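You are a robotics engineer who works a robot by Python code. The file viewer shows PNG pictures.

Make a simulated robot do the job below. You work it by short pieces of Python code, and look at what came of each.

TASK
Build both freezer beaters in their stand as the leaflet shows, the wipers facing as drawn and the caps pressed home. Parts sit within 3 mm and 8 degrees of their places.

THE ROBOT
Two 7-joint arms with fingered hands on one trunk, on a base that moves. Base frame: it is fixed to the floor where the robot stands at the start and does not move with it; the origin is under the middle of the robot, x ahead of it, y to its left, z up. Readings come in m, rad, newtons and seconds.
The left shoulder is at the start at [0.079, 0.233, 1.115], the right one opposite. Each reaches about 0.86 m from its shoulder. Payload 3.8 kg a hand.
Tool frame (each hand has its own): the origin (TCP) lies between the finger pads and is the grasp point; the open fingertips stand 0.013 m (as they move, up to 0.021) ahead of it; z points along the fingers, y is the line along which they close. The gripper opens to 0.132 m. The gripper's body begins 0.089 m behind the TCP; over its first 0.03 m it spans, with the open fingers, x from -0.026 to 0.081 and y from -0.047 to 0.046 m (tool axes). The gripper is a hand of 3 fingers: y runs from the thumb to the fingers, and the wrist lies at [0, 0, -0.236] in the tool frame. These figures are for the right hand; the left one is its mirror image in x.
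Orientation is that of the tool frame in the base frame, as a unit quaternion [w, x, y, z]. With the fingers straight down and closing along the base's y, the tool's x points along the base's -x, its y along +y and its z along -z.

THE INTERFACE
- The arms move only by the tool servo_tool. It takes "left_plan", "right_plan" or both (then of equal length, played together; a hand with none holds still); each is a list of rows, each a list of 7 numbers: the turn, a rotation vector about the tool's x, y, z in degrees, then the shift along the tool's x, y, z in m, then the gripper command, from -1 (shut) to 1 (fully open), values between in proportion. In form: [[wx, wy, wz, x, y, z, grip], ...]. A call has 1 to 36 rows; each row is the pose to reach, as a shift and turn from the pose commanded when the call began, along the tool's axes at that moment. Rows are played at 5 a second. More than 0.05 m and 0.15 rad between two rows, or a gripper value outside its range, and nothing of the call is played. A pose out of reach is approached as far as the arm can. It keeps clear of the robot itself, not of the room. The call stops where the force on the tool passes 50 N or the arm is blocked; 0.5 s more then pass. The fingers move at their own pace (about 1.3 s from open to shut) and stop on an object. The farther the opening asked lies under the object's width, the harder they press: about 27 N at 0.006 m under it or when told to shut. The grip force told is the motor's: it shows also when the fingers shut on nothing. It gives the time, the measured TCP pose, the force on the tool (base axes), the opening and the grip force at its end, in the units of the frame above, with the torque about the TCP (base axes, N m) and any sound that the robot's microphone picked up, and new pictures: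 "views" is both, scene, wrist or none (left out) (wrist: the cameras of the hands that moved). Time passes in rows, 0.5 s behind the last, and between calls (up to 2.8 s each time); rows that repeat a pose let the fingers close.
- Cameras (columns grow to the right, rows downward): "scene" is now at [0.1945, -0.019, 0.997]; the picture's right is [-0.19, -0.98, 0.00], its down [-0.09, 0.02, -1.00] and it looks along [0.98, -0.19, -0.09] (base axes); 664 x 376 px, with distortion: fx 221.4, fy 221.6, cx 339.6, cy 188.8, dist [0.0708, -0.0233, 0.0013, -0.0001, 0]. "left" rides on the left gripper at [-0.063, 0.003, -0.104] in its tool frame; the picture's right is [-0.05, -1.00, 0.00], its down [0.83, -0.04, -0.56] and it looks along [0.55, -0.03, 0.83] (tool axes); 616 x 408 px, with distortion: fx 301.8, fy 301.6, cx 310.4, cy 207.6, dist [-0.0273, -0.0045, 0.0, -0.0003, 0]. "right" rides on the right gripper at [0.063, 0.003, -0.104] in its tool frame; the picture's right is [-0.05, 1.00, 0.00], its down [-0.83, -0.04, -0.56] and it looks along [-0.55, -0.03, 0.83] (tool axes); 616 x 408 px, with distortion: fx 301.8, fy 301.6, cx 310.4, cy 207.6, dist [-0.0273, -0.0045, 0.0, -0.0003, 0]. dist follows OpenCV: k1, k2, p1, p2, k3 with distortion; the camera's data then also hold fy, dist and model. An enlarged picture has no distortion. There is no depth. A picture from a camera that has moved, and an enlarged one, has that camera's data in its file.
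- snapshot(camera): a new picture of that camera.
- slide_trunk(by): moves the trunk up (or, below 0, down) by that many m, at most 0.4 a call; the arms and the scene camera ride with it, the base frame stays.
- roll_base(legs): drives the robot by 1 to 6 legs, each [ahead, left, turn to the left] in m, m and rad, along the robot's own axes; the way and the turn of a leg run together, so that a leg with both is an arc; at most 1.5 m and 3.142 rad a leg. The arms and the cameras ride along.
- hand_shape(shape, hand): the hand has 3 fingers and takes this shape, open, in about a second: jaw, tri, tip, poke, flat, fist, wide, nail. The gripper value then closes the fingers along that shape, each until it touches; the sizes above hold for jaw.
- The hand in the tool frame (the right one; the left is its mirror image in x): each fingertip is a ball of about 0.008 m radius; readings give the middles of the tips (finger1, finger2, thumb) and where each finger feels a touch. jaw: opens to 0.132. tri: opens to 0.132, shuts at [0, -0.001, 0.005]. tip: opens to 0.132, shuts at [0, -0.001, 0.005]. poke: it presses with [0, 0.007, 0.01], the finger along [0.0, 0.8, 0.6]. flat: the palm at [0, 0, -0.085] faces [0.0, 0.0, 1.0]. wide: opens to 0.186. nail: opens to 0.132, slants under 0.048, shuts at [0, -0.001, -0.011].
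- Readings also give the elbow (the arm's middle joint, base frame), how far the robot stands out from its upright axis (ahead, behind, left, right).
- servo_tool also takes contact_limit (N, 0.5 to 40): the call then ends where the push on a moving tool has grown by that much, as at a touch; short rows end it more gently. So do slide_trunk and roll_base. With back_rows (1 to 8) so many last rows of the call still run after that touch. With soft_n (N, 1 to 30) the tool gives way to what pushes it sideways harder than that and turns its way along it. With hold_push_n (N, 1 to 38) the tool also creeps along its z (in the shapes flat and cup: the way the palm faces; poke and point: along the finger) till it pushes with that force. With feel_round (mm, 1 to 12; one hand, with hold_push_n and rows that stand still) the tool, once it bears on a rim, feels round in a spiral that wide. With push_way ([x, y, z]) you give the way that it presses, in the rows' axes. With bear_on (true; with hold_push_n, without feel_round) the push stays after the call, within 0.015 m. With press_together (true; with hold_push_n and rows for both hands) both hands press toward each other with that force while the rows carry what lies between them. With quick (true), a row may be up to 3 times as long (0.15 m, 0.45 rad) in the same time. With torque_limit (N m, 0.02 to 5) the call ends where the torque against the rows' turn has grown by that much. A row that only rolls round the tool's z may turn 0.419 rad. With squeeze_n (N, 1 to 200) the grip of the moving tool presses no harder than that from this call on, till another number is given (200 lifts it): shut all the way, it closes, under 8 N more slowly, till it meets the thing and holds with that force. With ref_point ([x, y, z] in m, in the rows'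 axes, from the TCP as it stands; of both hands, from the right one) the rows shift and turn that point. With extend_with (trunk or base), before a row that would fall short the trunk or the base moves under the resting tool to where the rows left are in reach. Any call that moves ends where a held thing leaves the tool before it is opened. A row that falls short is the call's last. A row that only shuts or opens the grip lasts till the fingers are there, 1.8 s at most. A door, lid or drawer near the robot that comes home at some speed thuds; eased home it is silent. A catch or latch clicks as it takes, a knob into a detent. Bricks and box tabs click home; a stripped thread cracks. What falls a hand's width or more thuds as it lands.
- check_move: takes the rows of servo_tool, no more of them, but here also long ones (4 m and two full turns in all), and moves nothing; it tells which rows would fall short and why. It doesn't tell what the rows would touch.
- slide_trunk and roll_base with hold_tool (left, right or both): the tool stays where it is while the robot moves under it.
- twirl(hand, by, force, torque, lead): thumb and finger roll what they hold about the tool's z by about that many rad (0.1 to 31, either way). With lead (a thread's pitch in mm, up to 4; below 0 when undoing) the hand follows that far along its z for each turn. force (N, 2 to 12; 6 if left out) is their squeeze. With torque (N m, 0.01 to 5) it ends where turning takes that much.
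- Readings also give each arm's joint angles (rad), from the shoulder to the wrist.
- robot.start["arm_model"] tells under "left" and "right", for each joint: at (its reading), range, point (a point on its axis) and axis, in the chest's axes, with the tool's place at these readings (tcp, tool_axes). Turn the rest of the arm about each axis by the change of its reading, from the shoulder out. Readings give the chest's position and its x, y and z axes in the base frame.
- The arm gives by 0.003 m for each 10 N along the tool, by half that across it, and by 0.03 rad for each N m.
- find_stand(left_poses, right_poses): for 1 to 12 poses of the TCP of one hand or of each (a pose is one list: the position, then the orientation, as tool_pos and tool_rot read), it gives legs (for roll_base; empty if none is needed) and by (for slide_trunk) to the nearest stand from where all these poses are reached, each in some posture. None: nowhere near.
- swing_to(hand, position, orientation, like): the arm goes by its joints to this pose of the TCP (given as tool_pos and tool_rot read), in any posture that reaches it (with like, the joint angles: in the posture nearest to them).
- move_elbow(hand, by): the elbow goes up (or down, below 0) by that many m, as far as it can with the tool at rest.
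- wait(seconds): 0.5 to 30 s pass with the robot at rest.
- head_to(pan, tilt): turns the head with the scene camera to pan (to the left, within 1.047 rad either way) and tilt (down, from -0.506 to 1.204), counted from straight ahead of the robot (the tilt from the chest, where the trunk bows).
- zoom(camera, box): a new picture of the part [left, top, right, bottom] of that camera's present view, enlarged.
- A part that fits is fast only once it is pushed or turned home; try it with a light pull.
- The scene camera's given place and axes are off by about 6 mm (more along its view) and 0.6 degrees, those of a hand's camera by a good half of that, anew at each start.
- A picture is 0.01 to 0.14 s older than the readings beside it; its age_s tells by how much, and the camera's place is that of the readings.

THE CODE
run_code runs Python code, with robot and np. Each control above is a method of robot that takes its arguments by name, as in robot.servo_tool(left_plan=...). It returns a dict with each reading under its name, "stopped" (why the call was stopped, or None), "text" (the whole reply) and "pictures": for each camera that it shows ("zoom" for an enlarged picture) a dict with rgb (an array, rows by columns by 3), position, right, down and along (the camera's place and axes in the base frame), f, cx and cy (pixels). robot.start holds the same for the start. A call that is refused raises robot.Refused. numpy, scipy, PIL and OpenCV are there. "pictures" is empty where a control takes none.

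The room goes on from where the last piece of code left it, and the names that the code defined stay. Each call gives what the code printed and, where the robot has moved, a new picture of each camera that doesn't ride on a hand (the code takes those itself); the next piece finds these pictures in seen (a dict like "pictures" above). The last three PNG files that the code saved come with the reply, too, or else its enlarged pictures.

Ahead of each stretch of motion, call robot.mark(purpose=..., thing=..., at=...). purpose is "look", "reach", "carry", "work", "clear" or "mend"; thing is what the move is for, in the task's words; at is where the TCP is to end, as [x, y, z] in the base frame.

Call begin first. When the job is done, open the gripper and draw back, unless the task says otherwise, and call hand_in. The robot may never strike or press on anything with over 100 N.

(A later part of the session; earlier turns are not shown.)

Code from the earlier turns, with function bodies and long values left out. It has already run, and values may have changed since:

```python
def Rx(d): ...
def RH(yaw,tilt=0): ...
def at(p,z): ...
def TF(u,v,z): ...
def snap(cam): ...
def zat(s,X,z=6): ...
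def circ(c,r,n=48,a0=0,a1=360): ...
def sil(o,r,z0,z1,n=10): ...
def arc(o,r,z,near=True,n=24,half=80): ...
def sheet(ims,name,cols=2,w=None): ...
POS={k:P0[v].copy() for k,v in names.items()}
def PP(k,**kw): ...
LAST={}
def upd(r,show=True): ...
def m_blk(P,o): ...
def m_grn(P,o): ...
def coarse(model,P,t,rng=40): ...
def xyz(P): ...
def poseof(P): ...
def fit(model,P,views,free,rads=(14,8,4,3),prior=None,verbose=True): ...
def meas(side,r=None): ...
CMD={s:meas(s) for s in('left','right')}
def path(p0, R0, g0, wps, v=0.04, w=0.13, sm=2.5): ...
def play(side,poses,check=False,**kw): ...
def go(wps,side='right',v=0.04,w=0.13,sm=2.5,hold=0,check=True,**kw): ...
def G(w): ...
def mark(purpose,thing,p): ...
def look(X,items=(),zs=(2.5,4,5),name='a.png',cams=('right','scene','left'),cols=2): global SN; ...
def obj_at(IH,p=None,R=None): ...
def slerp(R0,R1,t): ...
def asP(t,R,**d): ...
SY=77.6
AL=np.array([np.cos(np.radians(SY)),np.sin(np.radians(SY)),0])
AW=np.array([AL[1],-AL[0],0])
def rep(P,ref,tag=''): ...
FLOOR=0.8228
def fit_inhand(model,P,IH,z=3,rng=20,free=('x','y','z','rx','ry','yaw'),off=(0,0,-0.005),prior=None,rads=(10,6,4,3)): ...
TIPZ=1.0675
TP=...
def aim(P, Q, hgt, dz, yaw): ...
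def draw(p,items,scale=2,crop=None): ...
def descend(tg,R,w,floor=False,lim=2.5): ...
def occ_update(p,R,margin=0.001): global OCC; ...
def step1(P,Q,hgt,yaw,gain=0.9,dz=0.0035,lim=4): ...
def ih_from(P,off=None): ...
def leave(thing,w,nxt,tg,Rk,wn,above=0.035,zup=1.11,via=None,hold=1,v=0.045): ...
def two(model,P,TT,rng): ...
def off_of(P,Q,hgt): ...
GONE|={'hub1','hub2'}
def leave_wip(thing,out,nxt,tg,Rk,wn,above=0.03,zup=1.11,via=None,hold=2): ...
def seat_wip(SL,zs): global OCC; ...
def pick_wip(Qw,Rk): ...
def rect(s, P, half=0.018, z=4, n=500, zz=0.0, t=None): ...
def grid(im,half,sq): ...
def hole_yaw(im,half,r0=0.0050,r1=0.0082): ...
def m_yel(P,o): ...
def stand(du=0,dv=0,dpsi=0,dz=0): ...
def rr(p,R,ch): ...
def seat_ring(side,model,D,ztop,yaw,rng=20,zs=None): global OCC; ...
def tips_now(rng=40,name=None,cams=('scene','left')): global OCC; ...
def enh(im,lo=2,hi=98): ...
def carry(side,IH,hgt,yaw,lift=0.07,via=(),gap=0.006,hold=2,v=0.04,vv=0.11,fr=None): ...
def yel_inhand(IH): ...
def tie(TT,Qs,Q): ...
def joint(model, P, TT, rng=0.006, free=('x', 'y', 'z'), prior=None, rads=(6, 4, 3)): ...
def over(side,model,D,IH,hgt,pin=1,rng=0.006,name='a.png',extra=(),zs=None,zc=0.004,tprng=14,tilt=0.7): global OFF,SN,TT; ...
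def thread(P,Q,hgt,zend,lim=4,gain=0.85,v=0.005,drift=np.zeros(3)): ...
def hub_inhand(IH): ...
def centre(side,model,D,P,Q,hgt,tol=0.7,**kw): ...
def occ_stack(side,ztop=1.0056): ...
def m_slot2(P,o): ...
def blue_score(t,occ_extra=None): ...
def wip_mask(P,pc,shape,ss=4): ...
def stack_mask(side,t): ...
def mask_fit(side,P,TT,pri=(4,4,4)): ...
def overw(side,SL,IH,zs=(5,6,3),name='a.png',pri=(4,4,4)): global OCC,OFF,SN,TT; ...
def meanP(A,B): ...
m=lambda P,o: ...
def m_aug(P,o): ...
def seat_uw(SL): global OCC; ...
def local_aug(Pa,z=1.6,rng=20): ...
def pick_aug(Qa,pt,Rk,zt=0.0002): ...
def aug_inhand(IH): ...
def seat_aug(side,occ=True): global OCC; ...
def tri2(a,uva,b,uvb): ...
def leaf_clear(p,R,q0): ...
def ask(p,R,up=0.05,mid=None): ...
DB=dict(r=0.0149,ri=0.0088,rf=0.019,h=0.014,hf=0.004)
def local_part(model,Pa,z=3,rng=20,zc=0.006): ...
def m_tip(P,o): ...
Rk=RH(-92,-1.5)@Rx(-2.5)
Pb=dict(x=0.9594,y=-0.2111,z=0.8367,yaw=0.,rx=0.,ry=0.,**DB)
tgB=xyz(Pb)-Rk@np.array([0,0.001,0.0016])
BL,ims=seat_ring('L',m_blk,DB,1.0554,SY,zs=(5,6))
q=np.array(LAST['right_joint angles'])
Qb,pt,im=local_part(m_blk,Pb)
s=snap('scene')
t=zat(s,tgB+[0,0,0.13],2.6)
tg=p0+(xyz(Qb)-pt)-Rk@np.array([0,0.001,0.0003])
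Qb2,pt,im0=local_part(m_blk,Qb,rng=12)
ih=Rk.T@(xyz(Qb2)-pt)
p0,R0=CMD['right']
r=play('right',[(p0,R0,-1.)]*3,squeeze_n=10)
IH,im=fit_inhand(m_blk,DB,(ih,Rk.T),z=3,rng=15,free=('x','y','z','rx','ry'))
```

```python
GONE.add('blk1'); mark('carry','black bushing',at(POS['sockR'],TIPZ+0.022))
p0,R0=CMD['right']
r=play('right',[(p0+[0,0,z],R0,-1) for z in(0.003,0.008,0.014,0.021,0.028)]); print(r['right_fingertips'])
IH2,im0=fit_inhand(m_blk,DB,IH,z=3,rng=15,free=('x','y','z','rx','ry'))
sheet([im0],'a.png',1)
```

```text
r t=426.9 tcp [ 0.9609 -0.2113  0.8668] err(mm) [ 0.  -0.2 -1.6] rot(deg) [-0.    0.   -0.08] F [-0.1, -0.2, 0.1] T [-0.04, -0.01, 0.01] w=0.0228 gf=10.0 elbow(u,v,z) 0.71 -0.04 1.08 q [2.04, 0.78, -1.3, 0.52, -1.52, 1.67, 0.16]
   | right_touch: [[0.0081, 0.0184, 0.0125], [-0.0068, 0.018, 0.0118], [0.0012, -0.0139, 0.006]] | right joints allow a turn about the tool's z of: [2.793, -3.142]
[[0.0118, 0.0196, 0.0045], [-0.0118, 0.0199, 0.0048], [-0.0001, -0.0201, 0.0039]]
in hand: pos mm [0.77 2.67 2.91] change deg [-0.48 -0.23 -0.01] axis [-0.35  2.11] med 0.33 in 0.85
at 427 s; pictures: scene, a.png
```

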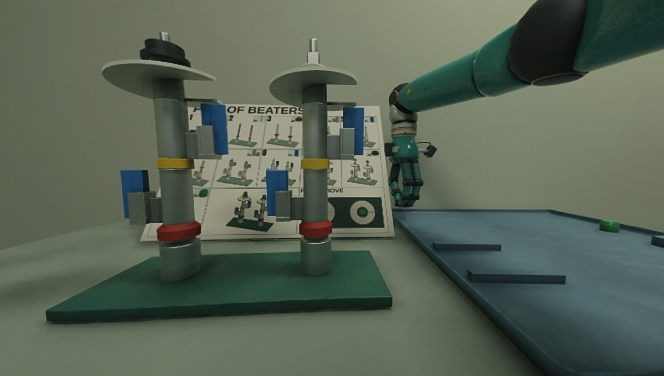

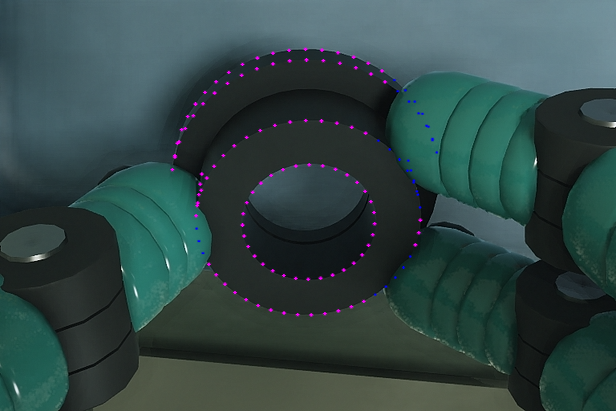

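```python
p0,R0=CMD['right']
r=go([(TF(0.93,0.01,0.88),R0,-1,0.025),(TF(0.80,0.0,0.915),R0,-1,0.035)],sm=2.5)
IH3,im0=fit_inhand(m_blk,DB,IH2,z=3,rng=15,free=('x','y','z','rx','ry'))
assert IH3[0][2]<0.0034
r=upd(robot.slide_trunk(by=0.10,hold_tool='left'),False); print(r['text'])
CMD['right']=(meas('right')[0],R0); CMD['left']=meas('left')
IH,im0=fit_inhand(m_blk,DB,IH3,z=3,rng=15,free=('x','y','z','rx','ry'))
print('grn1',ask(at(POS['grn1'],0.836),RH(-60))); print('grn2',ask(at(POS['grn2'],0.836),RH(-100)))
sheet([im0],'a.png',1)
```

```text
r t=429.4 tcp [ 0.7718 -0.2117  0.9147] err(mm) [ 0.5  0.7 -0.3] rot(deg) [ 0.08  0.25 -0.32] F [-1.2, 0.4, 0.6] T [0.01, 0.03, -0.01] w=0.0229 gf=9.7 elbow(u,v,z) 0.63 -0.23 1.11 q [1.92, 1.45, -1.16, 1.78, -1.33, 1.69, 0.77]
   | right_touch: [[0.0083, 0.018, 0.0102], [-0.0074, 0.0176, 0.0125], [0.0015, -0.0137, 0.0058]] | right joints allow a turn about the tool's z of: [2.269, -3.665]
in hand: pos mm [0.81 2.72 2.9 ] change deg [ 0.36 -0.2  -0.01] axis [-0.15  2.46] med 0.35 in 0.82
time_s: 431.6
left_tool_pos: [0.7158, 0.3729, 0.9905]
left_tool_rot: [0.605, 0.389, 0.439, -0.538]
left_wrist_force: [0.1, -0.6, -0.2]
left_ft_torque: [0.01, 0.01, 0.01]
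left_width: 0.1319
left_grip_force: 0.1
left_shape: jaw
left_fingertips: [[-0.012, 0.0735, 0.0051], [0.0121, 0.074, 0.0048], [0.0006, -0.0749, 0.0039]]
left_joint angles: [0.318, 0.546, 0.41, 1.541, -0.761, 1.592, -2.904]
left_elbow: [0.4032, 0.5192, 0.8784]
right_tool_pos: [0.7708, -0.2113, 1.0138]
right_tool_rot: [-0.006, -0.694, 0.719, 0.024]
right_wrist_force: [0.0, -0.9, 0.6]
right_ft_torque: [0.01, 0.04, 0.0]
right_width: 0.0229
right_grip_force: 10.1
right_shape: jaw
right_fingertips: [[0.0118, 0.0196, 0.0045], [-0.0118, 0.0199, 0.0048], [-0.0001, -0.0196, 0.0043]]
right_touch: [[0.0072, 0.0185, 0.0113], [-0.0063, 0.0178, 0.0114], [0.0006, -0.0145, 0.0062]]
right_joint angles: [1.546, 1.234, -0.956, 1.599, -1.456, 1.791, 0.703]
right_elbow: [0.5326, -0.3747, 1.1883]
trunk travel left (down, up): [-0.453, 0.028]
robot x, y, heading: [0.2881, 0.1113, -0.071]
stands out: [0.57, 0.28, 0.562, 0.538]
chest position: [0.2951, 0.1117, 1.1545]
chest axes: [[0.9632, -0.0652, -0.2607], [0.0675, 0.9977, 0.0], [0.2601, -0.0176, 0.9654]]
head pan, tilt: [-0.195, 0.091]
stops so far: 1
in hand: pos mm [0.8  2.69 2.88] change deg [-0.16  0.02  0.  ] axis [-0.16  2.31] med 0.30 in 0.84
grn1 right hand would fall short: row 2 (row 2: joint 4 at its end (1 is at the shoulder); short by 0.006 m and 0.0 rad; another posture of the arm reaches the last pose; with extend_with the robot looks for a place from which the rows are in reach)
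grn2 every row is in reach
at 432 s; pictures: scene, a.png
```

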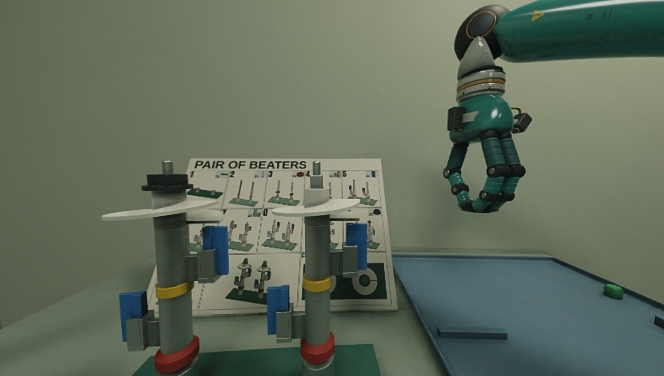

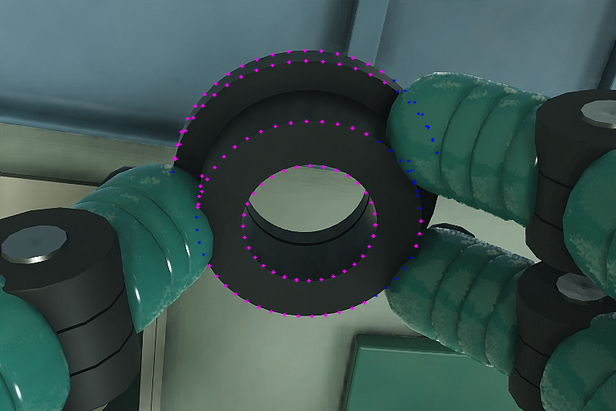

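```python
TP['R'].update(x=POS['sockR'][0],y=POS['sockR'][1],z=1.054)
r=carry('R',IH,0.014,0.,lift=0,gap=0.007,vv=0.13,v=0.035)
IH,im=fit_inhand(m_blk,DB,IH,z=3,rng=15,free=('x','y','z','rx','ry'))
def m_blk(P,o):
    E=sil(o,P['r'],-P['h']+P['hf'],0,6)+[arc(o,P['rf'],-P['h']),arc(o,P['rf'],-P['h']+P['hf'])]+sil(o,P['rf'],-P['h'],-P['h']+P['hf'],5)
    if o[2]>0.03: E+=[circ((0,0,0),P['r']),circ((0,0,0),P['ri'],32)]
    elif o[2]>0: E+=[arc(o,P['r'],0,False)]
    else: E+=[arc(o,P['r'],0)]
    if o[2]<-P['h']-0.025: E+=[arc(o,P['rf'],-P['h'],False),circ((0,0,-P['h']),P['ri'],32)]
    return E
OFF=np.zeros(3); P,Q=over('R',m_blk,DB,IH,0.014,zs=(6,6),zc=0.002,extra=[im],tprng=25,tilt=0.7)
```

```text
r t=434.8 tcp [0.7228 0.04   1.0941] err(mm) [2.5 0.6 2.8] rot(deg) [ 0.68  0.04 -0.53] F [0.0, 0.1, -0.1] T [-0.01, 0.0, 0.01] w=0.0228 gf=9.9 elbow(u,v,z) 0.65 -0.06 1.28 q [2.02, 0.81, -1.22, 1.64, -1.21, 1.72, 1.29]
   | left_mean force: [-0.26, 0.33, -0.37] | right_mean force: [-0.07, -0.23, -0.27] | right_touch: [[0.0071, 0.0183, 0.0113], [-0.0067, 0.0178, 0.0118], [0.0012, -0.0138, 0.0063]] | right joints allow a turn about the tool's z of: [1.745, -4.363]
in hand: pos mm [0.79 2.71 2.81] change deg [ 0.14 -0.04 -0.  ] axis [-0.12  2.45] med 0.37 in 0.72
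tip away 0.56 left -0.41 up 0.13 | side views tilt it -0.2 0.0 | hand off [ 2.6 -0.4  0.9]
bottom vs shoulder: offset away 2.04 left 0.55 up 21.35 mm | lean away -0.14 left 0.14 deg | yaw-SY -77.60 | med 0.27 in 0.92
at 435 s; pictures: scene, a.png
```

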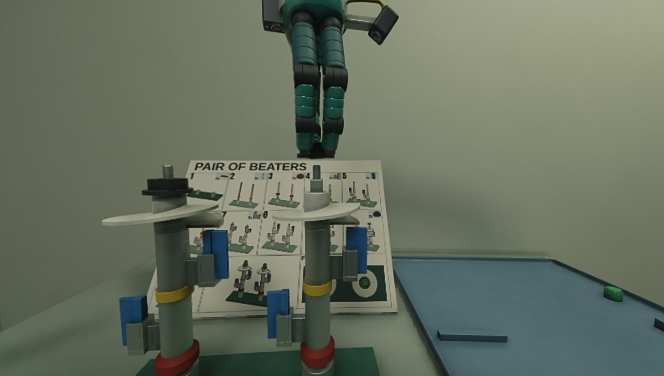

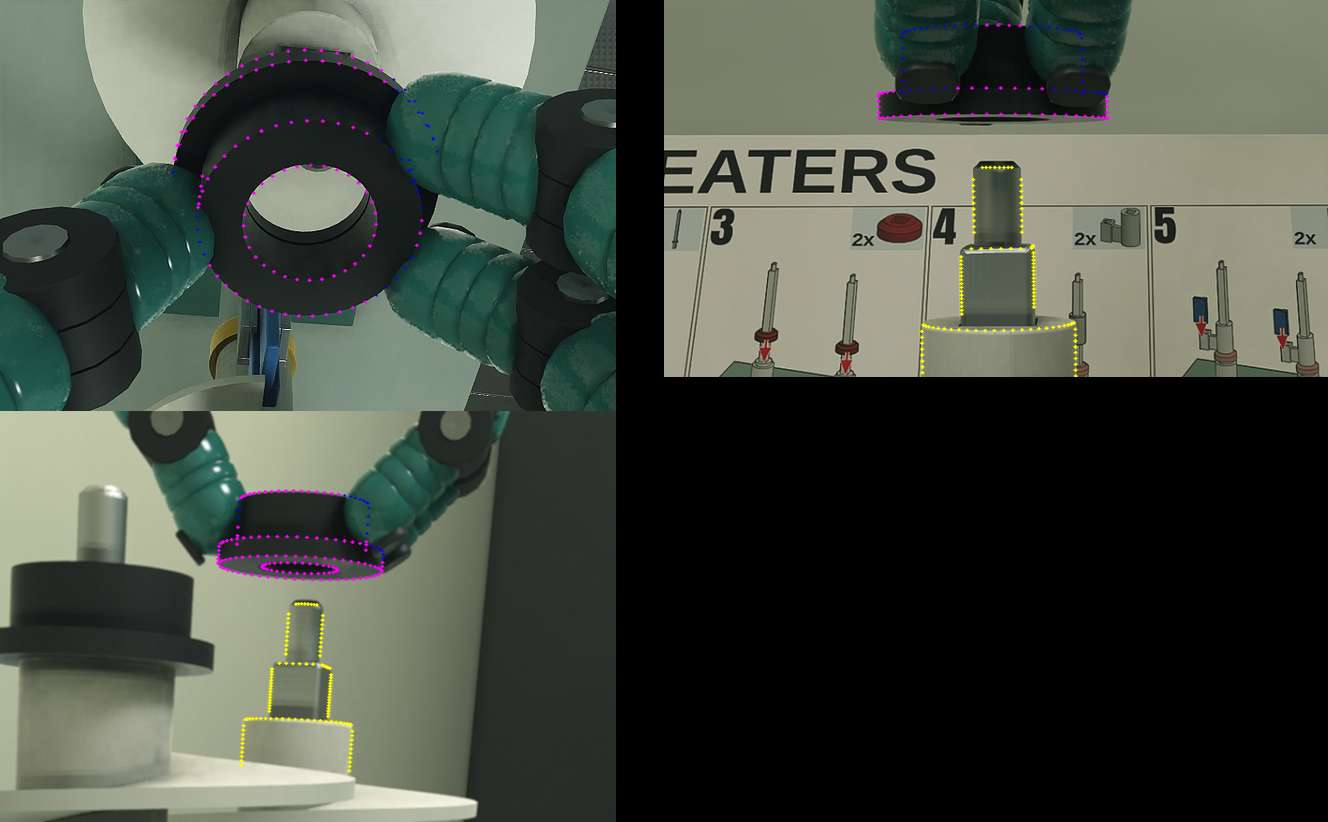

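```python
IHs=ih_from(P); r=step1(P,Q,0.014,0.,gain=0.85,dz=0.003)
kw=dict(zs=(6,6),zc=-0.006,name='b.png')
P,Q=over('R',m_blk,DB,IHs,0.014,pin=0,rng=0.003,tprng=6,**kw)
P,Q=centre('R',m_blk,DB,P,Q,0.014,tol=0.8,**kw)
zend=CMD['right'][0][2]-off_of(P,Q,0.014)[2]*0.001-0.0126-0.001
r=thread(P,Q,0.014,zend,lim=3,gain=0.8,v=0.003)
look(at(POS['sockR'],1.048),zs=(3,6,6),cams=('right','scene','left'),cols=2);
```

```text
r t=437.4 tcp [0.7209 0.0384 1.0753] err(mm) [ 2.3 -0.9  2.4] rot(deg) [ 0.51 -0.07 -0.53] F [1.0, -0.4, -0.1] T [0.0, 0.0, 0.02] w=0.0229 gf=10.3 elbow(u,v,z) 0.65 -0.07 1.27 q [1.99, 0.82, -1.23, 1.67, -1.24, 1.69, 1.3]
   | right_touch: [[0.0072, 0.0178, 0.0115], [-0.0073, 0.0181, 0.0117], [0.0008, -0.0138, 0.0059]] | right joints allow a turn about the tool's z of: [1.745, -4.363]
tip away 0.40 left -0.29 up 0.13 | side views tilt it -0.2 0.2 | hand off [ 2.7 -0.4  0.9]
bottom vs shoulder: offset away 0.55 left -0.08 up 3.02 mm | lean away 0.11 left 0.26 deg | yaw-SY -77.60 | med 0.45 in 0.83
r t=440.2 tcp [0.7195 0.0398 1.0588] err(mm) [1.4 0.4 2.5] rot(deg) [ 0.51 -0.07 -0.53] F [0.4, 0.2, 0.8] T [-0.01, -0.01, -0.02] w=0.0234 gf=10.5 elbow(u,v,z) 0.65 -0.06 1.26 q [1.97, 0.82, -1.24, 1.7, -1.26, 1.67, 1.31]
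   | right_touch: [[0.0065, 0.0185, 0.0123], [-0.0067, 0.0181, 0.0124], [0.0013, -0.0147, 0.0062]] | right joints allow a turn about the tool's z of: [1.745, -4.363]
went down 16.6 of 16.6 mm
at 440 s; pictures: scene, b.png, a.png
```

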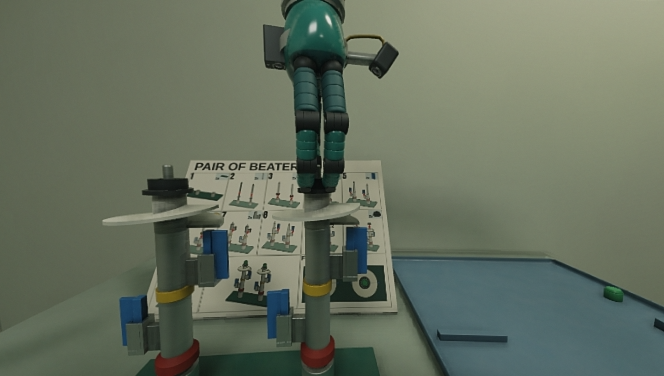

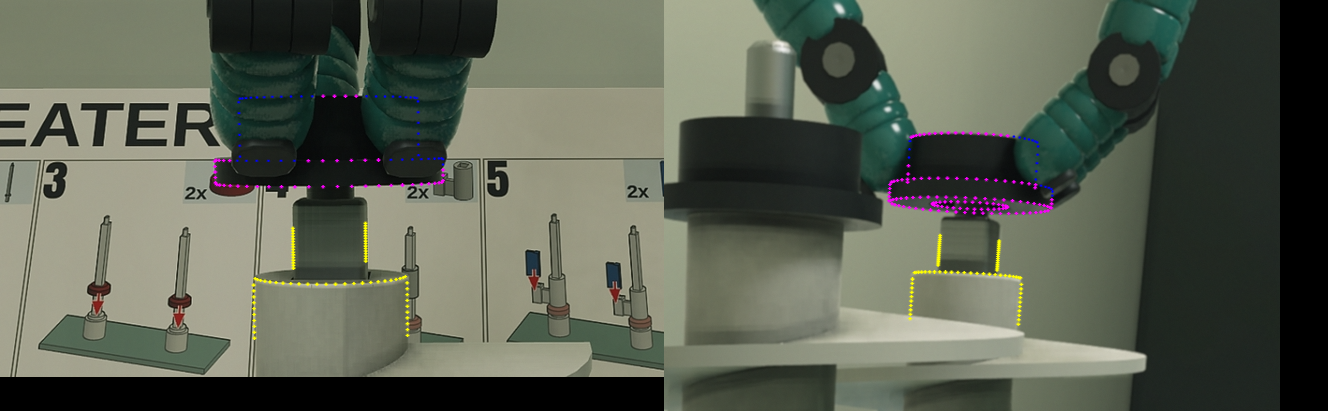

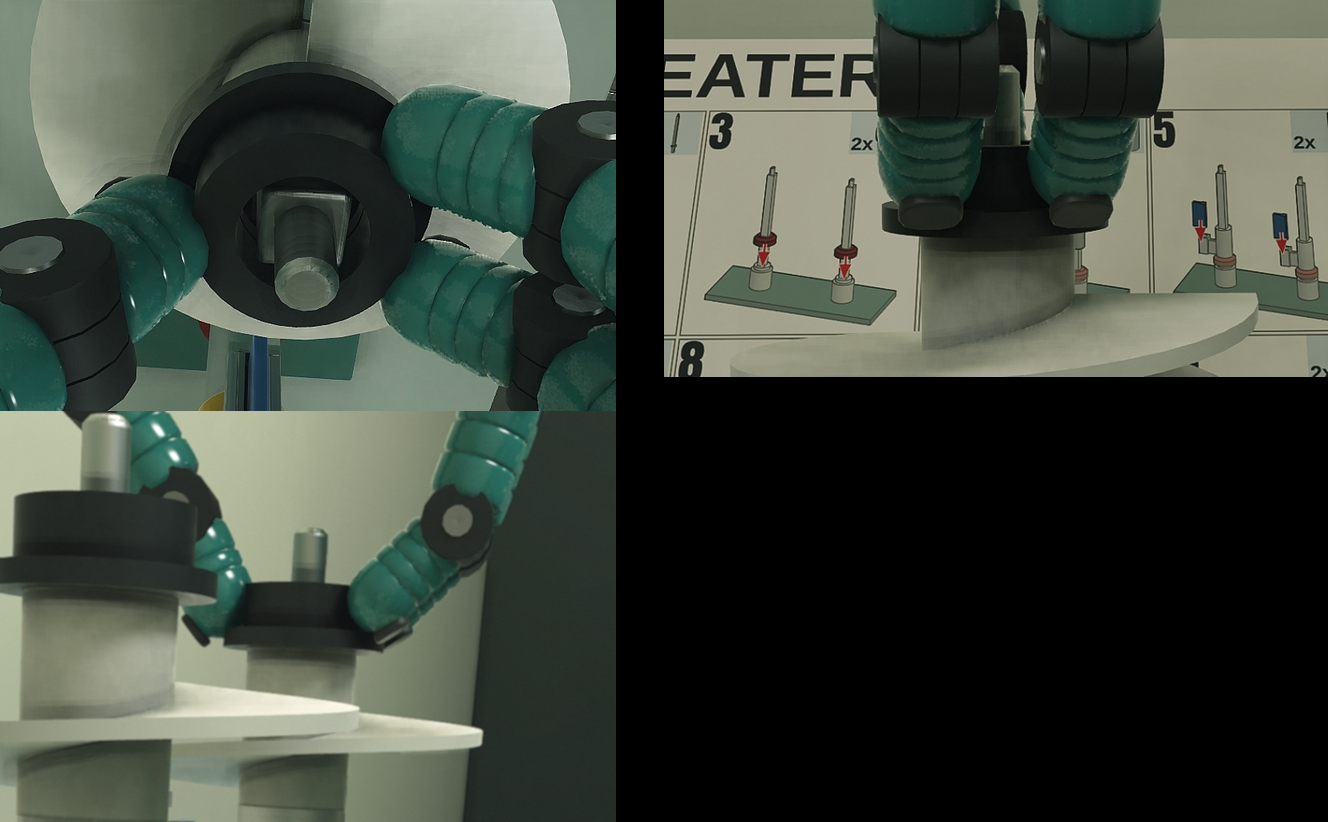

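```python
OCC=[]; s=snap('scene'); P_=dict(PP('grn2'),yaw=0.,r=0.012,rt=0.009,h=0.019,hc=0.004); t=zat(s,xyz(P_)-[0,0,0.009],6)
Q_=fit(m_grn,coarse(m_grn,P_,t,14),[t],['y','z','r','rt','h','hc'],rads=(6,4,3,2)); imS=draw(t,[(m_grn,Q_)],1)
DG={k:Q_[k] for k in('r','rt','h','hc')}
Rk=RH(-100)@Rx(-2.5); Pg=dict(x=POS['grn2'][0],y=POS['grn2'][1],z=FLOOR+DG['h'],yaw=0.,rx=0.,ry=0.,**DG); tg=at(xyz(Pg),FLOOR+0.0155)-Rk@np.array([0,0.003,0])*[1,1,0]
r=leave('black bushing',0.040,'green cap',tg,Rk,0.034,above=0.03,zup=1.098,via=TF(0.72,0.08,1.085),hold=2)
BR,ims=seat_ring('R',m_blk,DB,1.0554,SY,zs=(6,6))
Qg,pt,im=local_part(m_grn,Pg)
s=snap('right'); t=zat(s,xyz(Qg)-[0,0,0.008],4); Qf=fit(m_grn,Qg,[t],['x','y','r','rt','h','hc'],rads=(6,4,3,2))
sheet(ims+[imS,draw(t,[(m_grn,Qf)],1)],'a.png',2)
```

```text
x=0.7628 y=-0.5223 z=0.8417 yaw=0.00 r=0.0119 rt=0.0090 h=0.0191 hc=0.0041 _med=0.10 _n=104.00 _in=0.99
r t=441.4 tcp [0.7195 0.0397 1.0585] err(mm) [1.4 0.3 2.2] rot(deg) [ 0.51 -0.07 -0.53] F [-0.8, 0.9, -0.4] T [0.04, 0.01, 0.0] w=0.0398 gf=0.1 elbow(u,v,z) 0.65 -0.06 1.26 q [1.96, 0.82, -1.24, 1.7, -1.26, 1.67, 1.31]
   | left_mean force: [-0.05, 0.04, -0.02] | right_mean force: [0.25, 0.0, 0.62] | right joints allow a turn about the tool's z of: [1.745, -4.363]
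r t=446.1 tcp [ 0.7645 -0.5231  0.8698] err(mm) [-1.3 -0.4  1.5] rot(deg) [ 0.2   0.17 -0.07] F [0.1, -0.2, 0.8] T [0.02, 0.04, 0.0] w=0.0347 gf=0.1 elbow(u,v,z) 0.60 -0.24 1.15 q [1.36, 1.25, -1.29, 0.64, -1.38, 1.45, -0.21]
   | left_mean force: [0.15, -0.05, 0.09] | right_mean force: [0.27, 0.1, 0.09] | right joints allow a turn about the tool's z of: [3.142, -2.793]
seat R offset away 0.68 left -0.21 up 0.05 mm | lean away 0.00 left 0.00 deg | yaw-SY 0.00 | med 0.48 in 0.82
   z views [1.0554 1.0545]
shift mm [-1.   0.6  2. ] in 0.77 in hand [ 0.1  1.1 26.3] tool vs cmd [-1.7  0.7  1.8]
 x=0.7618 y=-0.5214 z=0.8438 yaw=0.00 rx=0.00 ry=0.00 r=0.0119 rt=0.0088 h=0.0193 hc=0.0044 _med=0.30 _n=98.00 _in=0.83
at 446 s; pictures: scene, a.png
```

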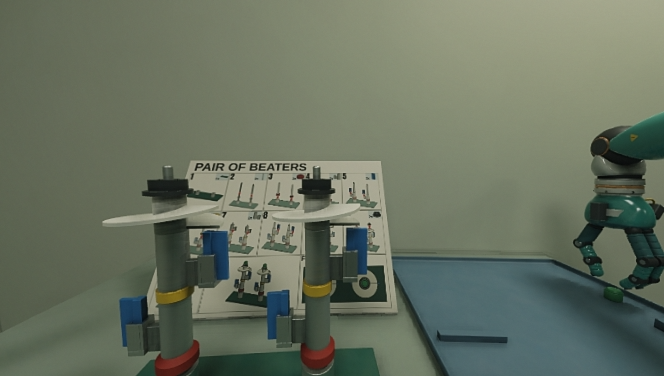

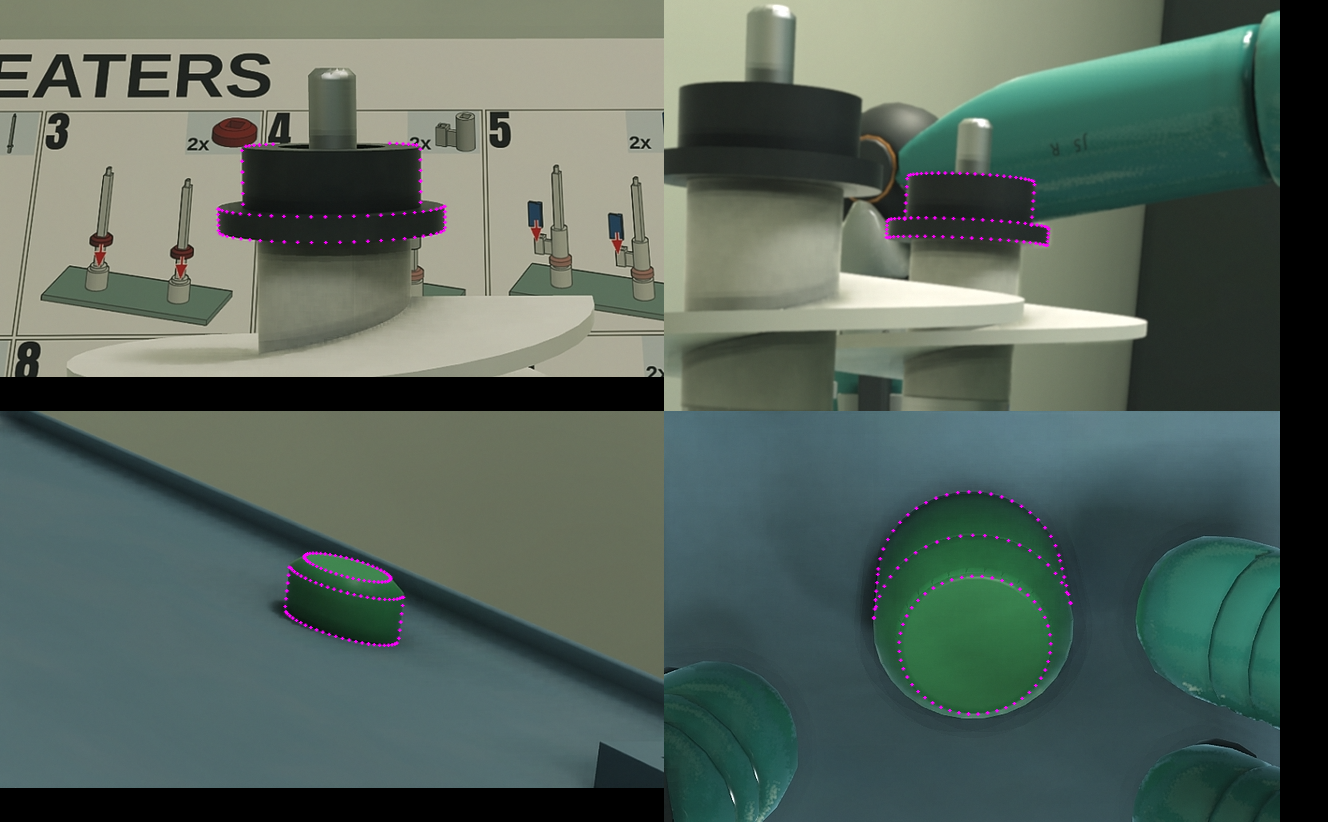

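```python
DG=dict(r=0.012,rt=0.0089,h=0.019,hc=0.0041); Qg.update(DG)
def pick_cap(Qg,pt,Rk,yo=0.0025,xo=0.0):
    p0,R0=CMD['right']; tg=p0+(xyz(Qg)-pt)-Rk@np.array([xo,yo,-0.0048])
    r=descend(tg,Rk,0.034,lim=2)
    Q2,pt,im0=local_part(m_grn,Qg,rng=12); ih=Rk.T@(xyz(Q2)-pt)
    assert np.abs(ih[:2]-[0,0.0025]).max()<0.003 and ih[2]<-0.0012,ih
    p0,R0=CMD['right']
    r=play('right',[(p0+[0,0,0.0003],R0,-1.)]*3,squeeze_n=20); print(r['right_fingertips'])
    IH,im=fit_inhand(m_grn,DG,(ih,Rk.T),z=3,rng=15,free=('x','y','z','rx','ry'),prior={'rx':1,'ry':1})
    return IH,[im0,im]
IH,ims=pick_cap(Qg,pt,Rk); sheet(ims,'a.png',2)
```

```text
r t=448.2 tcp [ 0.7647 -0.5231  0.8418] err(mm) [0. 0. 0.] rot(deg) [0. 0. 0.] F [-0.3, 0.2, 1.7] T [0.0, -0.07, 0.01] w=0.0350 gf=0.1 elbow(u,v,z) 0.60 -0.23 1.13 q [1.32, 1.21, -1.28, 0.6, -1.37, 1.4, -0.23]
   | right_touch: [-, -, [0.0021, -0.0289, 0.0133]] | right joints allow a turn about the tool's z of: [3.142, -2.793] | stopped in row 7 (right hand): the force on the tool changed by as much as was asked; the commanded pose now lies on the row's line, as far along as the tool got
shift mm [ 0.8 -1.8 -1.7] in 0.82 in hand [ 0.1  2.1 -2.6] tool vs cmd [-0.2 -0.6 -2.4]
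r t=449.9 tcp [ 0.7627 -0.5223  0.8407] err(mm) [-2.   0.8 -1.4] rot(deg) [ 0.09  0.07 -0.  ] F [-0.2, 0.0, 0.3] T [0.02, 0.02, -0.02] w=0.0175 gf=20.3 elbow(u,v,z) 0.60 -0.23 1.13 q [1.32, 1.21, -1.28, 0.61, -1.37, 1.4, -0.23]
   | left_mean force: [0.03, -0.04, 0.11] | right_mean force: [-0.17, -0.02, 0.04] | right_touch: [[0.0084, 0.0124, 0.0038], [-0.008, 0.0127, 0.0044], [0.0003, -0.0089, 0.0023]] | right joints allow a turn about the tool's z of: [3.142, -2.793]
[[0.0116, 0.016, 0.0053], [-0.0117, 0.0161, 0.0046], [0.0001, -0.0145, 0.0039]]
in hand: pos mm [ 0.34  4.37 -3.54] change deg [0.66 1.77 0.08] axis [-1.78  3.15] med 0.47 in 0.74
at 450 s; pictures: scene, a.png
```

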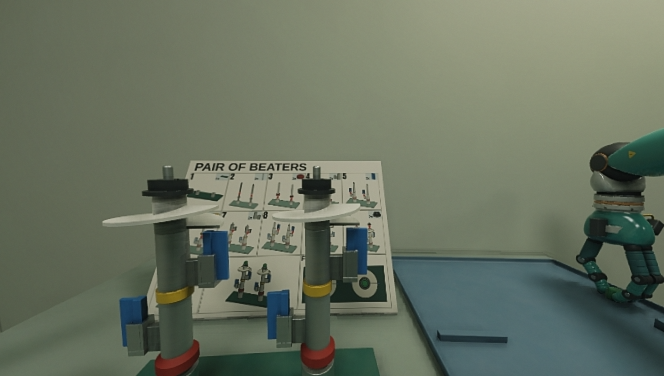

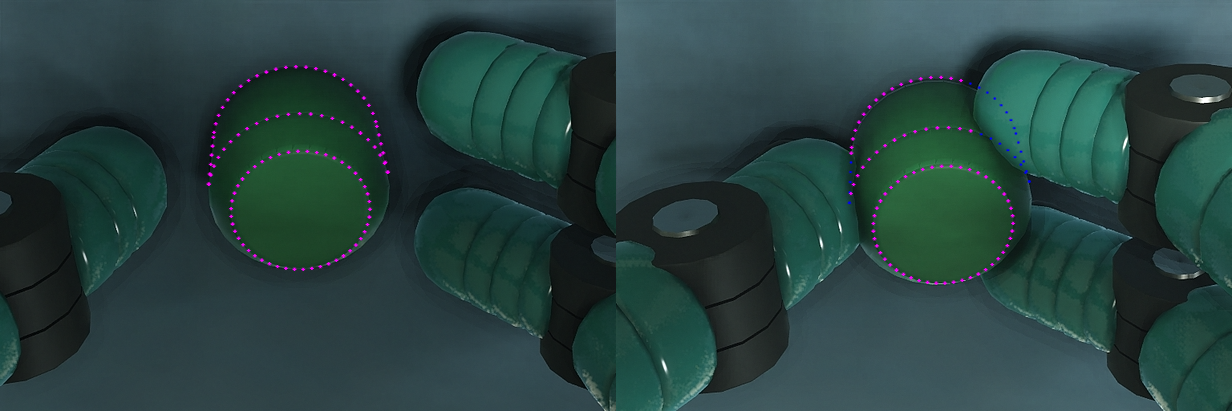

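```python
GONE.add('grn2'); IH=(IH[0]+[0,0,0.0006],Rk.T)
m_tip_old=m_tip
def m_tip(P,o):
    E=sil(o,0.004,0.003,P['hp']-0.0015,14)+[arc(o,0.003,0.0138,True,8,60)]
    if P.get('bush',1): E+=sil(o,0.0149,-0.008,0.001,4)+[arc(o,0.0149,0.0014,o[2]<0.0014),arc(o,0.019,-0.0126)]+sil(o,0.019,-0.0126,-0.0086,2)
    return E
def m_grn(P,o):
    E=sil(o,P['r'],-P['h'],-P['hc'],12)+[arc(o,P['r'],-P['h']),arc(o,P['r'],-P['hc'])]
    if o[2]>0.03: E+=[circ((0,0,0),P['rt'])]
    else: E+=[arc(o,P['rt'],0,o[2]<0)]
    if o[2]<-P['h']-0.02: E+=[arc(o,P['r'],-P['h'],False)]
    return E
TP['L'].update(x=POS['sockL'][0],y=POS['sockL'][1],z=1.054)
mark('carry','green cap',at(POS['sockL'],TIPZ+0.022))
r=carry('L',IH,0.019,0.,lift=0.05,gap=0.007,vv=0.10)
IH2,im=fit_inhand(m_grn,DG,IH,z=3,rng=15,free=('x','y','z','rx','ry'),prior={'rx':1,'ry':1})
OFF=np.zeros(3); P,Q=over('L',m_grn,DG,IH2,0.019,zs=(6,6),zc=0.006,extra=[im],tprng=25,tilt=2.0)
```

```text
r t=455.9 tcp [0.7554 0.1765 1.0903] err(mm) [ 3.8  1.5 -0.1] rot(deg) [ 0.19  0.01 -0.07] F [0.0, 0.2, -0.4] T [0.02, 0.01, 0.0] w=0.0168 gf=19.9 elbow(u,v,z) 0.63 0.08 1.27 q [2.09, 0.36, -1.23, 1.13, -1.3, 1.74, 1.36]
   | left_mean force: [-0.12, -0.23, 0.13] | right_mean force: [-0.35, -0.18, -0.28] | right_touch: [[0.0085, 0.0117, 0.0042], [-0.0091, 0.0111, 0.0046], [-0.0012, -0.009, 0.0032]] | right joints allow a turn about the tool's z of: [1.745, -4.363]
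in hand: pos mm [ 0.06  3.76 -3.55] change deg [ 0.5 -0.1 -0. ] axis [0.1 3. ] med 0.18 in 0.89
tip away 0.24 left -0.32 up 0.10 | side views tilt it -0.9 -0.1 | hand off [ 3.1  0.2 -1.8]
bottom vs shoulder: offset away 3.62 left 1.20 up 19.20 mm | lean away -0.77 left 0.72 deg | yaw-SY -77.60 | med 0.34 in 0.88
at 456 s; pictures: scene, a.png
```

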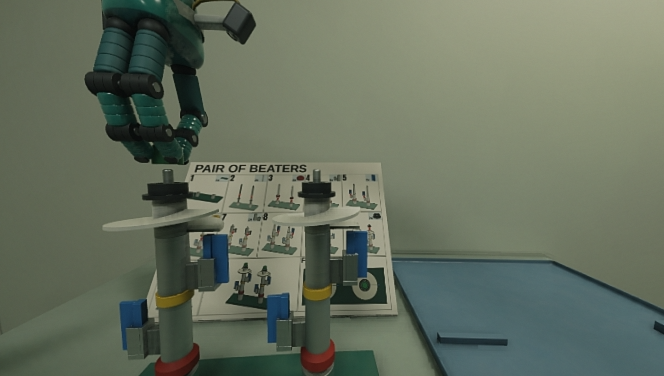

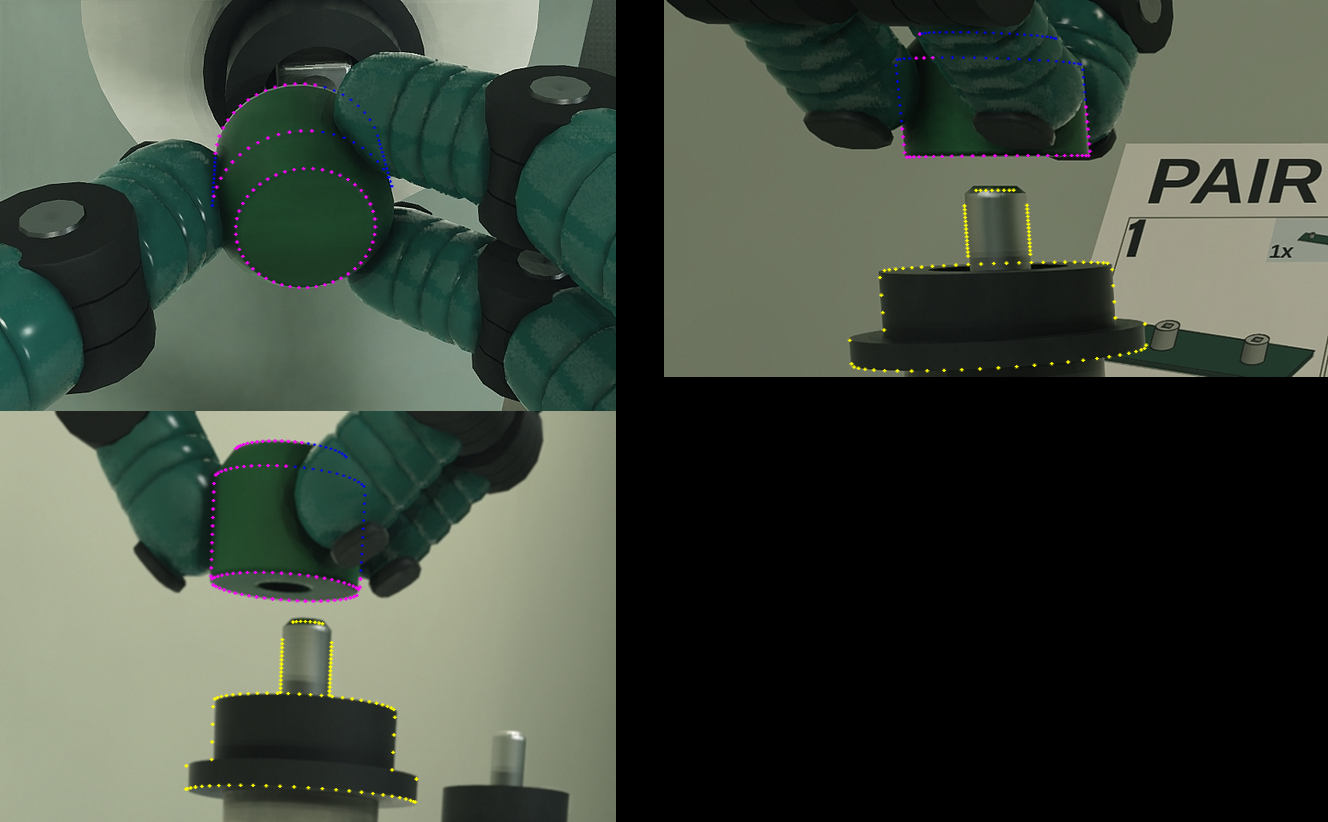

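```python
def cstep(P,Q,dz=0.0168,gain=0.85):
    t,R=poseof(P); e=t-R[:,2]*0.019-xyz(Q); e[2]=0; p0,R0=CMD['right']; yaw=np.degrees(np.arctan2(R[1,0],R[0,0])); p1,R1=aim(P,Q,0.019,dz,yaw); p1=p1+(1-gain)*e
    return play('right',[(p0+f*(p1-p0),slerp(R0,R1,f),-1) for f in(0.25,0.55,0.8,0.93,0.99,1,1)],contact_limit=3)
IHs=ih_from(P); r=cstep(P,Q)
P,Q=over('L',m_grn,DG,IHs,0.019,zs=(6,6),zc=0.004,rng=0.003,tprng=10,tilt=1.5)
```

```text
r t=457.5 tcp [0.7524 0.1751 1.0873] err(mm) [ 3.8  0.7 -0.7] rot(deg) [-0.04  0.25 -0.08] F [0.3, -0.8, 1.0] T [0.02, -0.01, -0.01] w=0.0168 gf=19.6 elbow(u,v,z) 0.63 0.08 1.27 q [2.08, 0.37, -1.22, 1.14, -1.29, 1.74, 1.37]
   | right_touch: [[0.0078, 0.0112, 0.0035], [-0.0092, 0.0105, 0.0043], [-0.0002, -0.0093, 0.0045]] | right joints allow a turn about the tool's z of: [2.269, -4.363]
tip away 0.21 left -0.62 up 0.10 | side views tilt it -0.3 0.2 | hand off [ 4.1  1.1 -1.7]
bottom vs shoulder: offset away 1.32 left 1.47 up 16.90 mm | lean away 0.12 left 0.34 deg | yaw-SY -77.60 | med 0.34 in 0.81
at 458 s; pictures: scene, a.png
```

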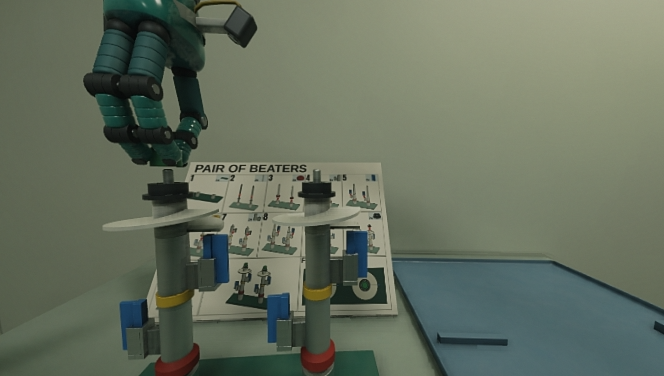

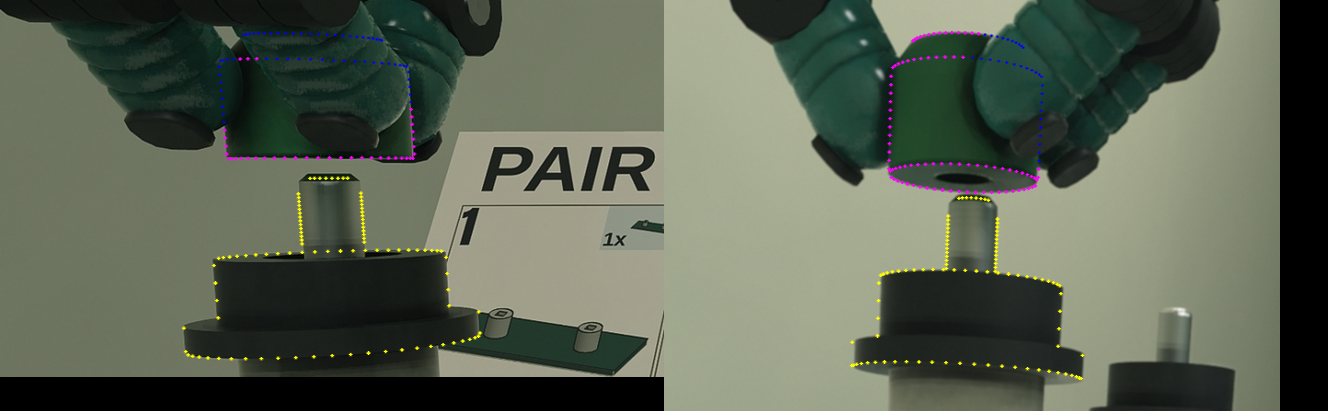

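```python
def cap_on(P,Q,gain=0.9,lim=6):
    t,R=poseof(P); e=xyz(Q)-(t-R[:,2]*0.019); gap=-e[2]-0.0014; e[2]=0; p0,R0=CMD['right']; p1=p0+gain*e
    ps=[(p0+f*gain*e,R0,-1) for f in(0.5,0.85,1)]+path(p1,R0,-1,[(p1-[0,0,0.005],R0,-1,0.0012),(p1-[0,0,gap+0.001],R0,-1,0.002)],sm=0.5)
    r=play('right',ps,contact_limit=lim)
    if r['stopped']: CMD['right']=(at(p1,CMD['right'][0][2]),R0)
    return r
def cap_seat(side,IHs=None,name='a.png',z0=None):
    global OCC
    SN_={c:snap(c) for c in('scene','left')}; tp=dict(TP[side]); TT_=[zat(SN_[c],xyz(tp)+[0,0,0.004],6) for c in('scene','left')]
    OCC=[]
    if IHs is not None: occ_update(CMD['right'][0]+OFF,CMD['right'][1]); Pp=asP(*obj_at(IHs,CMD['right'][0]+OFF,CMD['right'][1]),**DG)
    else: Pp=asP(at(xyz(tp),z0 or 1.0744),np.eye(3),**DG)
    mb=lambda P,o:sil(o,0.0149,-0.008,0.001,6)+[arc(o,0.0149,0.0014),arc(o,0.019,-0.0126)]+sil(o,0.019,-0.0126,-0.0086,3)
    Q,Qs,zq=two(mb,tp,TT_,20); tie(TT_,Qs,Q)
    P=joint(m_grn,Pp,TT_,0.004); P=joint(m_grn,P,TT_,0,free=('x','y','z','rx','ry'),prior={'rx':1.5,'ry':1.5},rads=(5,3,2.5))
    d=(xyz(Q)-at(POS['sock'+side],1.054))*1000; print('bushing away %.2f left %.2f up %.2f'%(d@AW,d@AL,d[2]))
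    t,R=poseof(P); b=t-R[:,2]*0.019; rep(dict(P,x=b[0],y=b[1],z=b[2]),xyz(Q)+[0,0,0.0014],'cap bottom vs bushing top:')
    sheet([draw(t,[(m_grn,P),(mb,Q)],1) for t in TT_]+[t['rgb'] for t in TT_],name,2); return P,Q
IHs=ih_from(P); r=cap_on(P,Q)
P,Q=cap_seat('L',IHs)
```

```text
r t=460.7 tcp [0.7517 0.174  1.0718] err(mm) [4.6 0.6 0.3] rot(deg) [-0.04  0.25 -0.08] F [-0.1, 0.2, 2.5] T [0.02, 0.0, 0.01] w=0.0168 gf=19.8 elbow(u,v,z) 0.64 0.08 1.26 q [2.06, 0.38, -1.23, 1.18, -1.3, 1.71, 1.39]
   | right_touch: [[0.0079, 0.0118, 0.0042], [-0.0083, 0.0103, 0.004], [-0.001, -0.0095, 0.0041]] | right joints allow a turn about the tool's z of: [2.269, -4.363]
bushing away -0.43 left -0.76 up 0.08
cap bottom vs bushing top: offset away -0.01 left -0.28 up -0.03 mm | lean away 0.08 left -1.61 deg | yaw-SY -77.60 | med 0.72 in 0.58
at 461 s; pictures: scene, a.png
```

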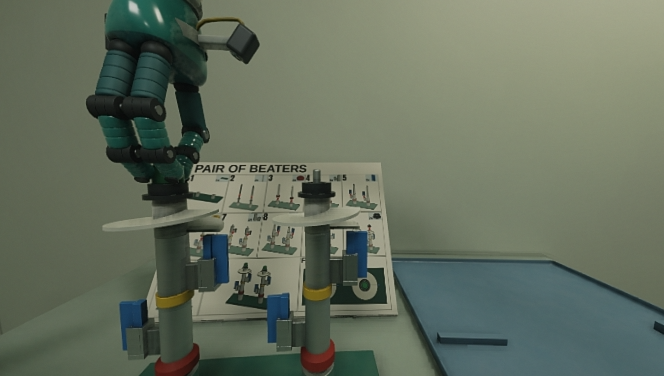

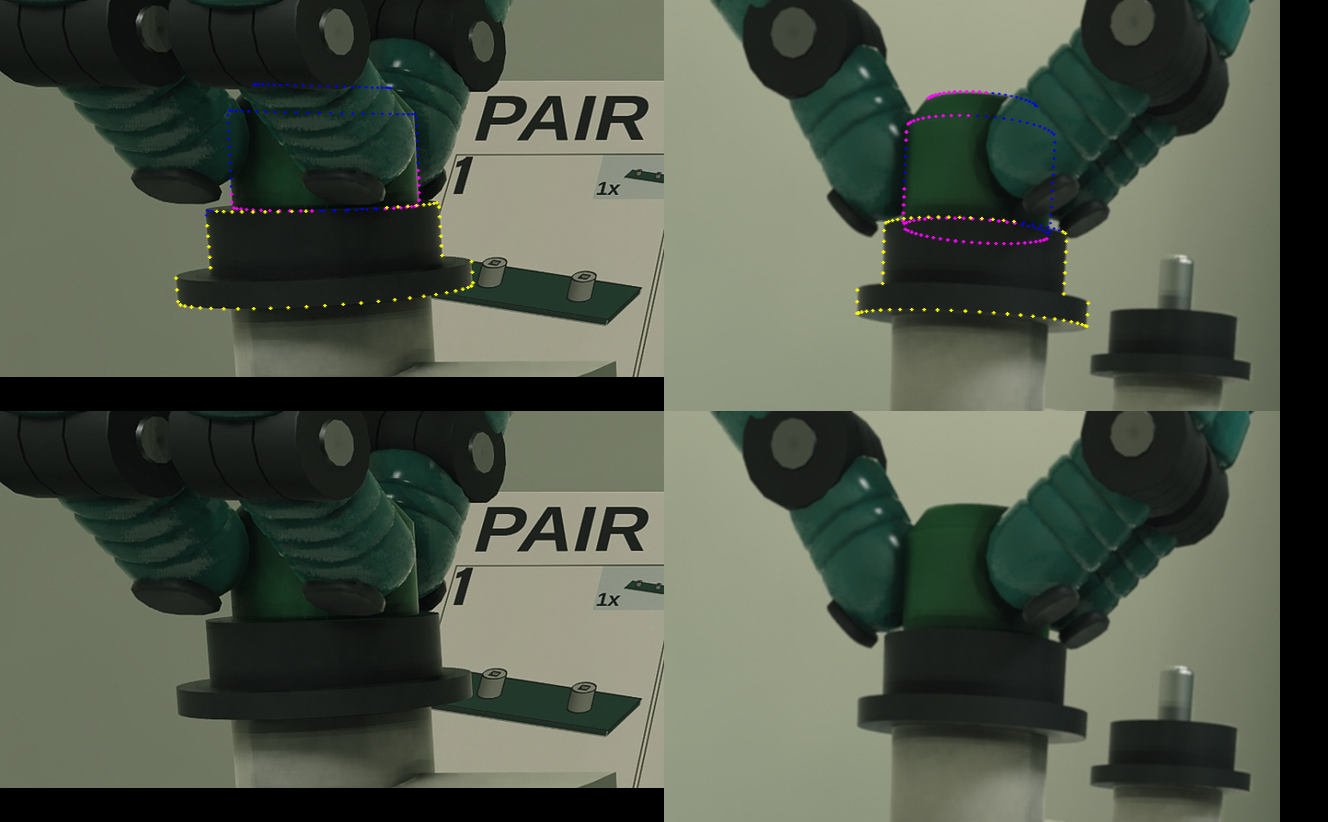

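```python
p0,R0=CMD['right']; mark('work','green cap',meas('right')[0])
r=play('right',[(p0,R0,-1.)]*9,squeeze_n=30,hold_push_n=20,push_way=(R0.T@[0,0,-1.]).tolist())
print(r['text'])
P,Q=cap_seat('L',IHs)
```

```text
r t=462.8 tcp [0.7501 0.1746 1.0714] err(mm) [0. 0. 0.] rot(deg) [0. 0. 0.] F [0.0, 0.4, 19.0] T [0.01, 0.01, 0.0] w=0.0182 gf=27.3 elbow(u,v,z) 0.64 0.08 1.26 q [2.05, 0.38, -1.23, 1.19, -1.3, 1.7, 1.39]
   | left_mean force: [-0.02, -0.05, 0.05] | right_mean force: [0.2, 0.16, 17.24] | right_touch: [[0.0081, 0.0107, 0.0042], [-0.0087, 0.0112, 0.004], [-0.0013, -0.0093, 0.0036]] | right joints allow a turn about the tool's z of: [1.571, -4.363] | heard: snap
time_s: 462.8
left_tool_pos: [0.7148, 0.3726, 0.9933]
left_tool_rot: [0.606, 0.389, 0.44, -0.537]
left_wrist_force: [-0.3, 0.2, -0.5]
left_mean force: [-0.02, -0.05, 0.05]
left_ft_torque: [0.01, -0.02, 0.01]
left_width: 0.1319
left_grip_force: 0.1
left_shape: jaw
left_fingertips: [[-0.012, 0.0735, 0.0051], [0.0121, 0.074, 0.0048], [0.0006, -0.0749, 0.0039]]
left_joint angles: [0.311, 0.539, 0.4, 1.511, -0.771, 1.604, -2.918]
left_elbow: [0.4032, 0.5159, 0.8835]
right_tool_pos: [0.7501, 0.1746, 1.0714]
right_tool_rot: [-0.013, -0.642, 0.766, 0.028]
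right_wrist_force: [0.0, 0.4, 19.0]
right_mean force: [0.2, 0.16, 17.24]
right_ft_torque: [0.01, 0.01, 0.0]
right_width: 0.0182
right_grip_force: 27.3
right_shape: jaw
right_fingertips: [[0.012, 0.0146, 0.0035], [-0.0117, 0.0157, 0.0044], [0.0002, -0.0145, 0.003]]
right_touch: [[0.0081, 0.0107, 0.0042], [-0.0087, 0.0112, 0.004], [-0.0013, -0.0093, 0.0036]]
right_joint angles: [2.051, 0.377, -1.234, 1.189, -1.304, 1.703, 1.391]
right_elbow: [0.6341, -0.0957, 1.2586]
right joints allow a turn about the tool's z of: [1.571, -4.363]
trunk travel left (down, up): [-0.453, 0.028]
robot x, y, heading: [0.2881, 0.1113, -0.071]
stands out: [0.521, 0.28, 0.561, 0.304]
chest position: [0.2896, 0.1121, 1.1612]
chest axes: [[0.9692, -0.0655, -0.2373], [0.0675, 0.9977, 0.0002], [0.2367, -0.0163, 0.9714]]
head pan, tilt: [-0.195, 0.091]
heard: snap
stops so far: 1
bushing away -0.39 left 1.06 up 0.06
cap bottom vs bushing top: offset away 1.42 left -3.82 up 0.58 mm | lean away -0.38 left -0.95 deg | yaw-SY -77.70 | med 0.61 in 0.75
at 463 s; pictures: scene, a.png
```

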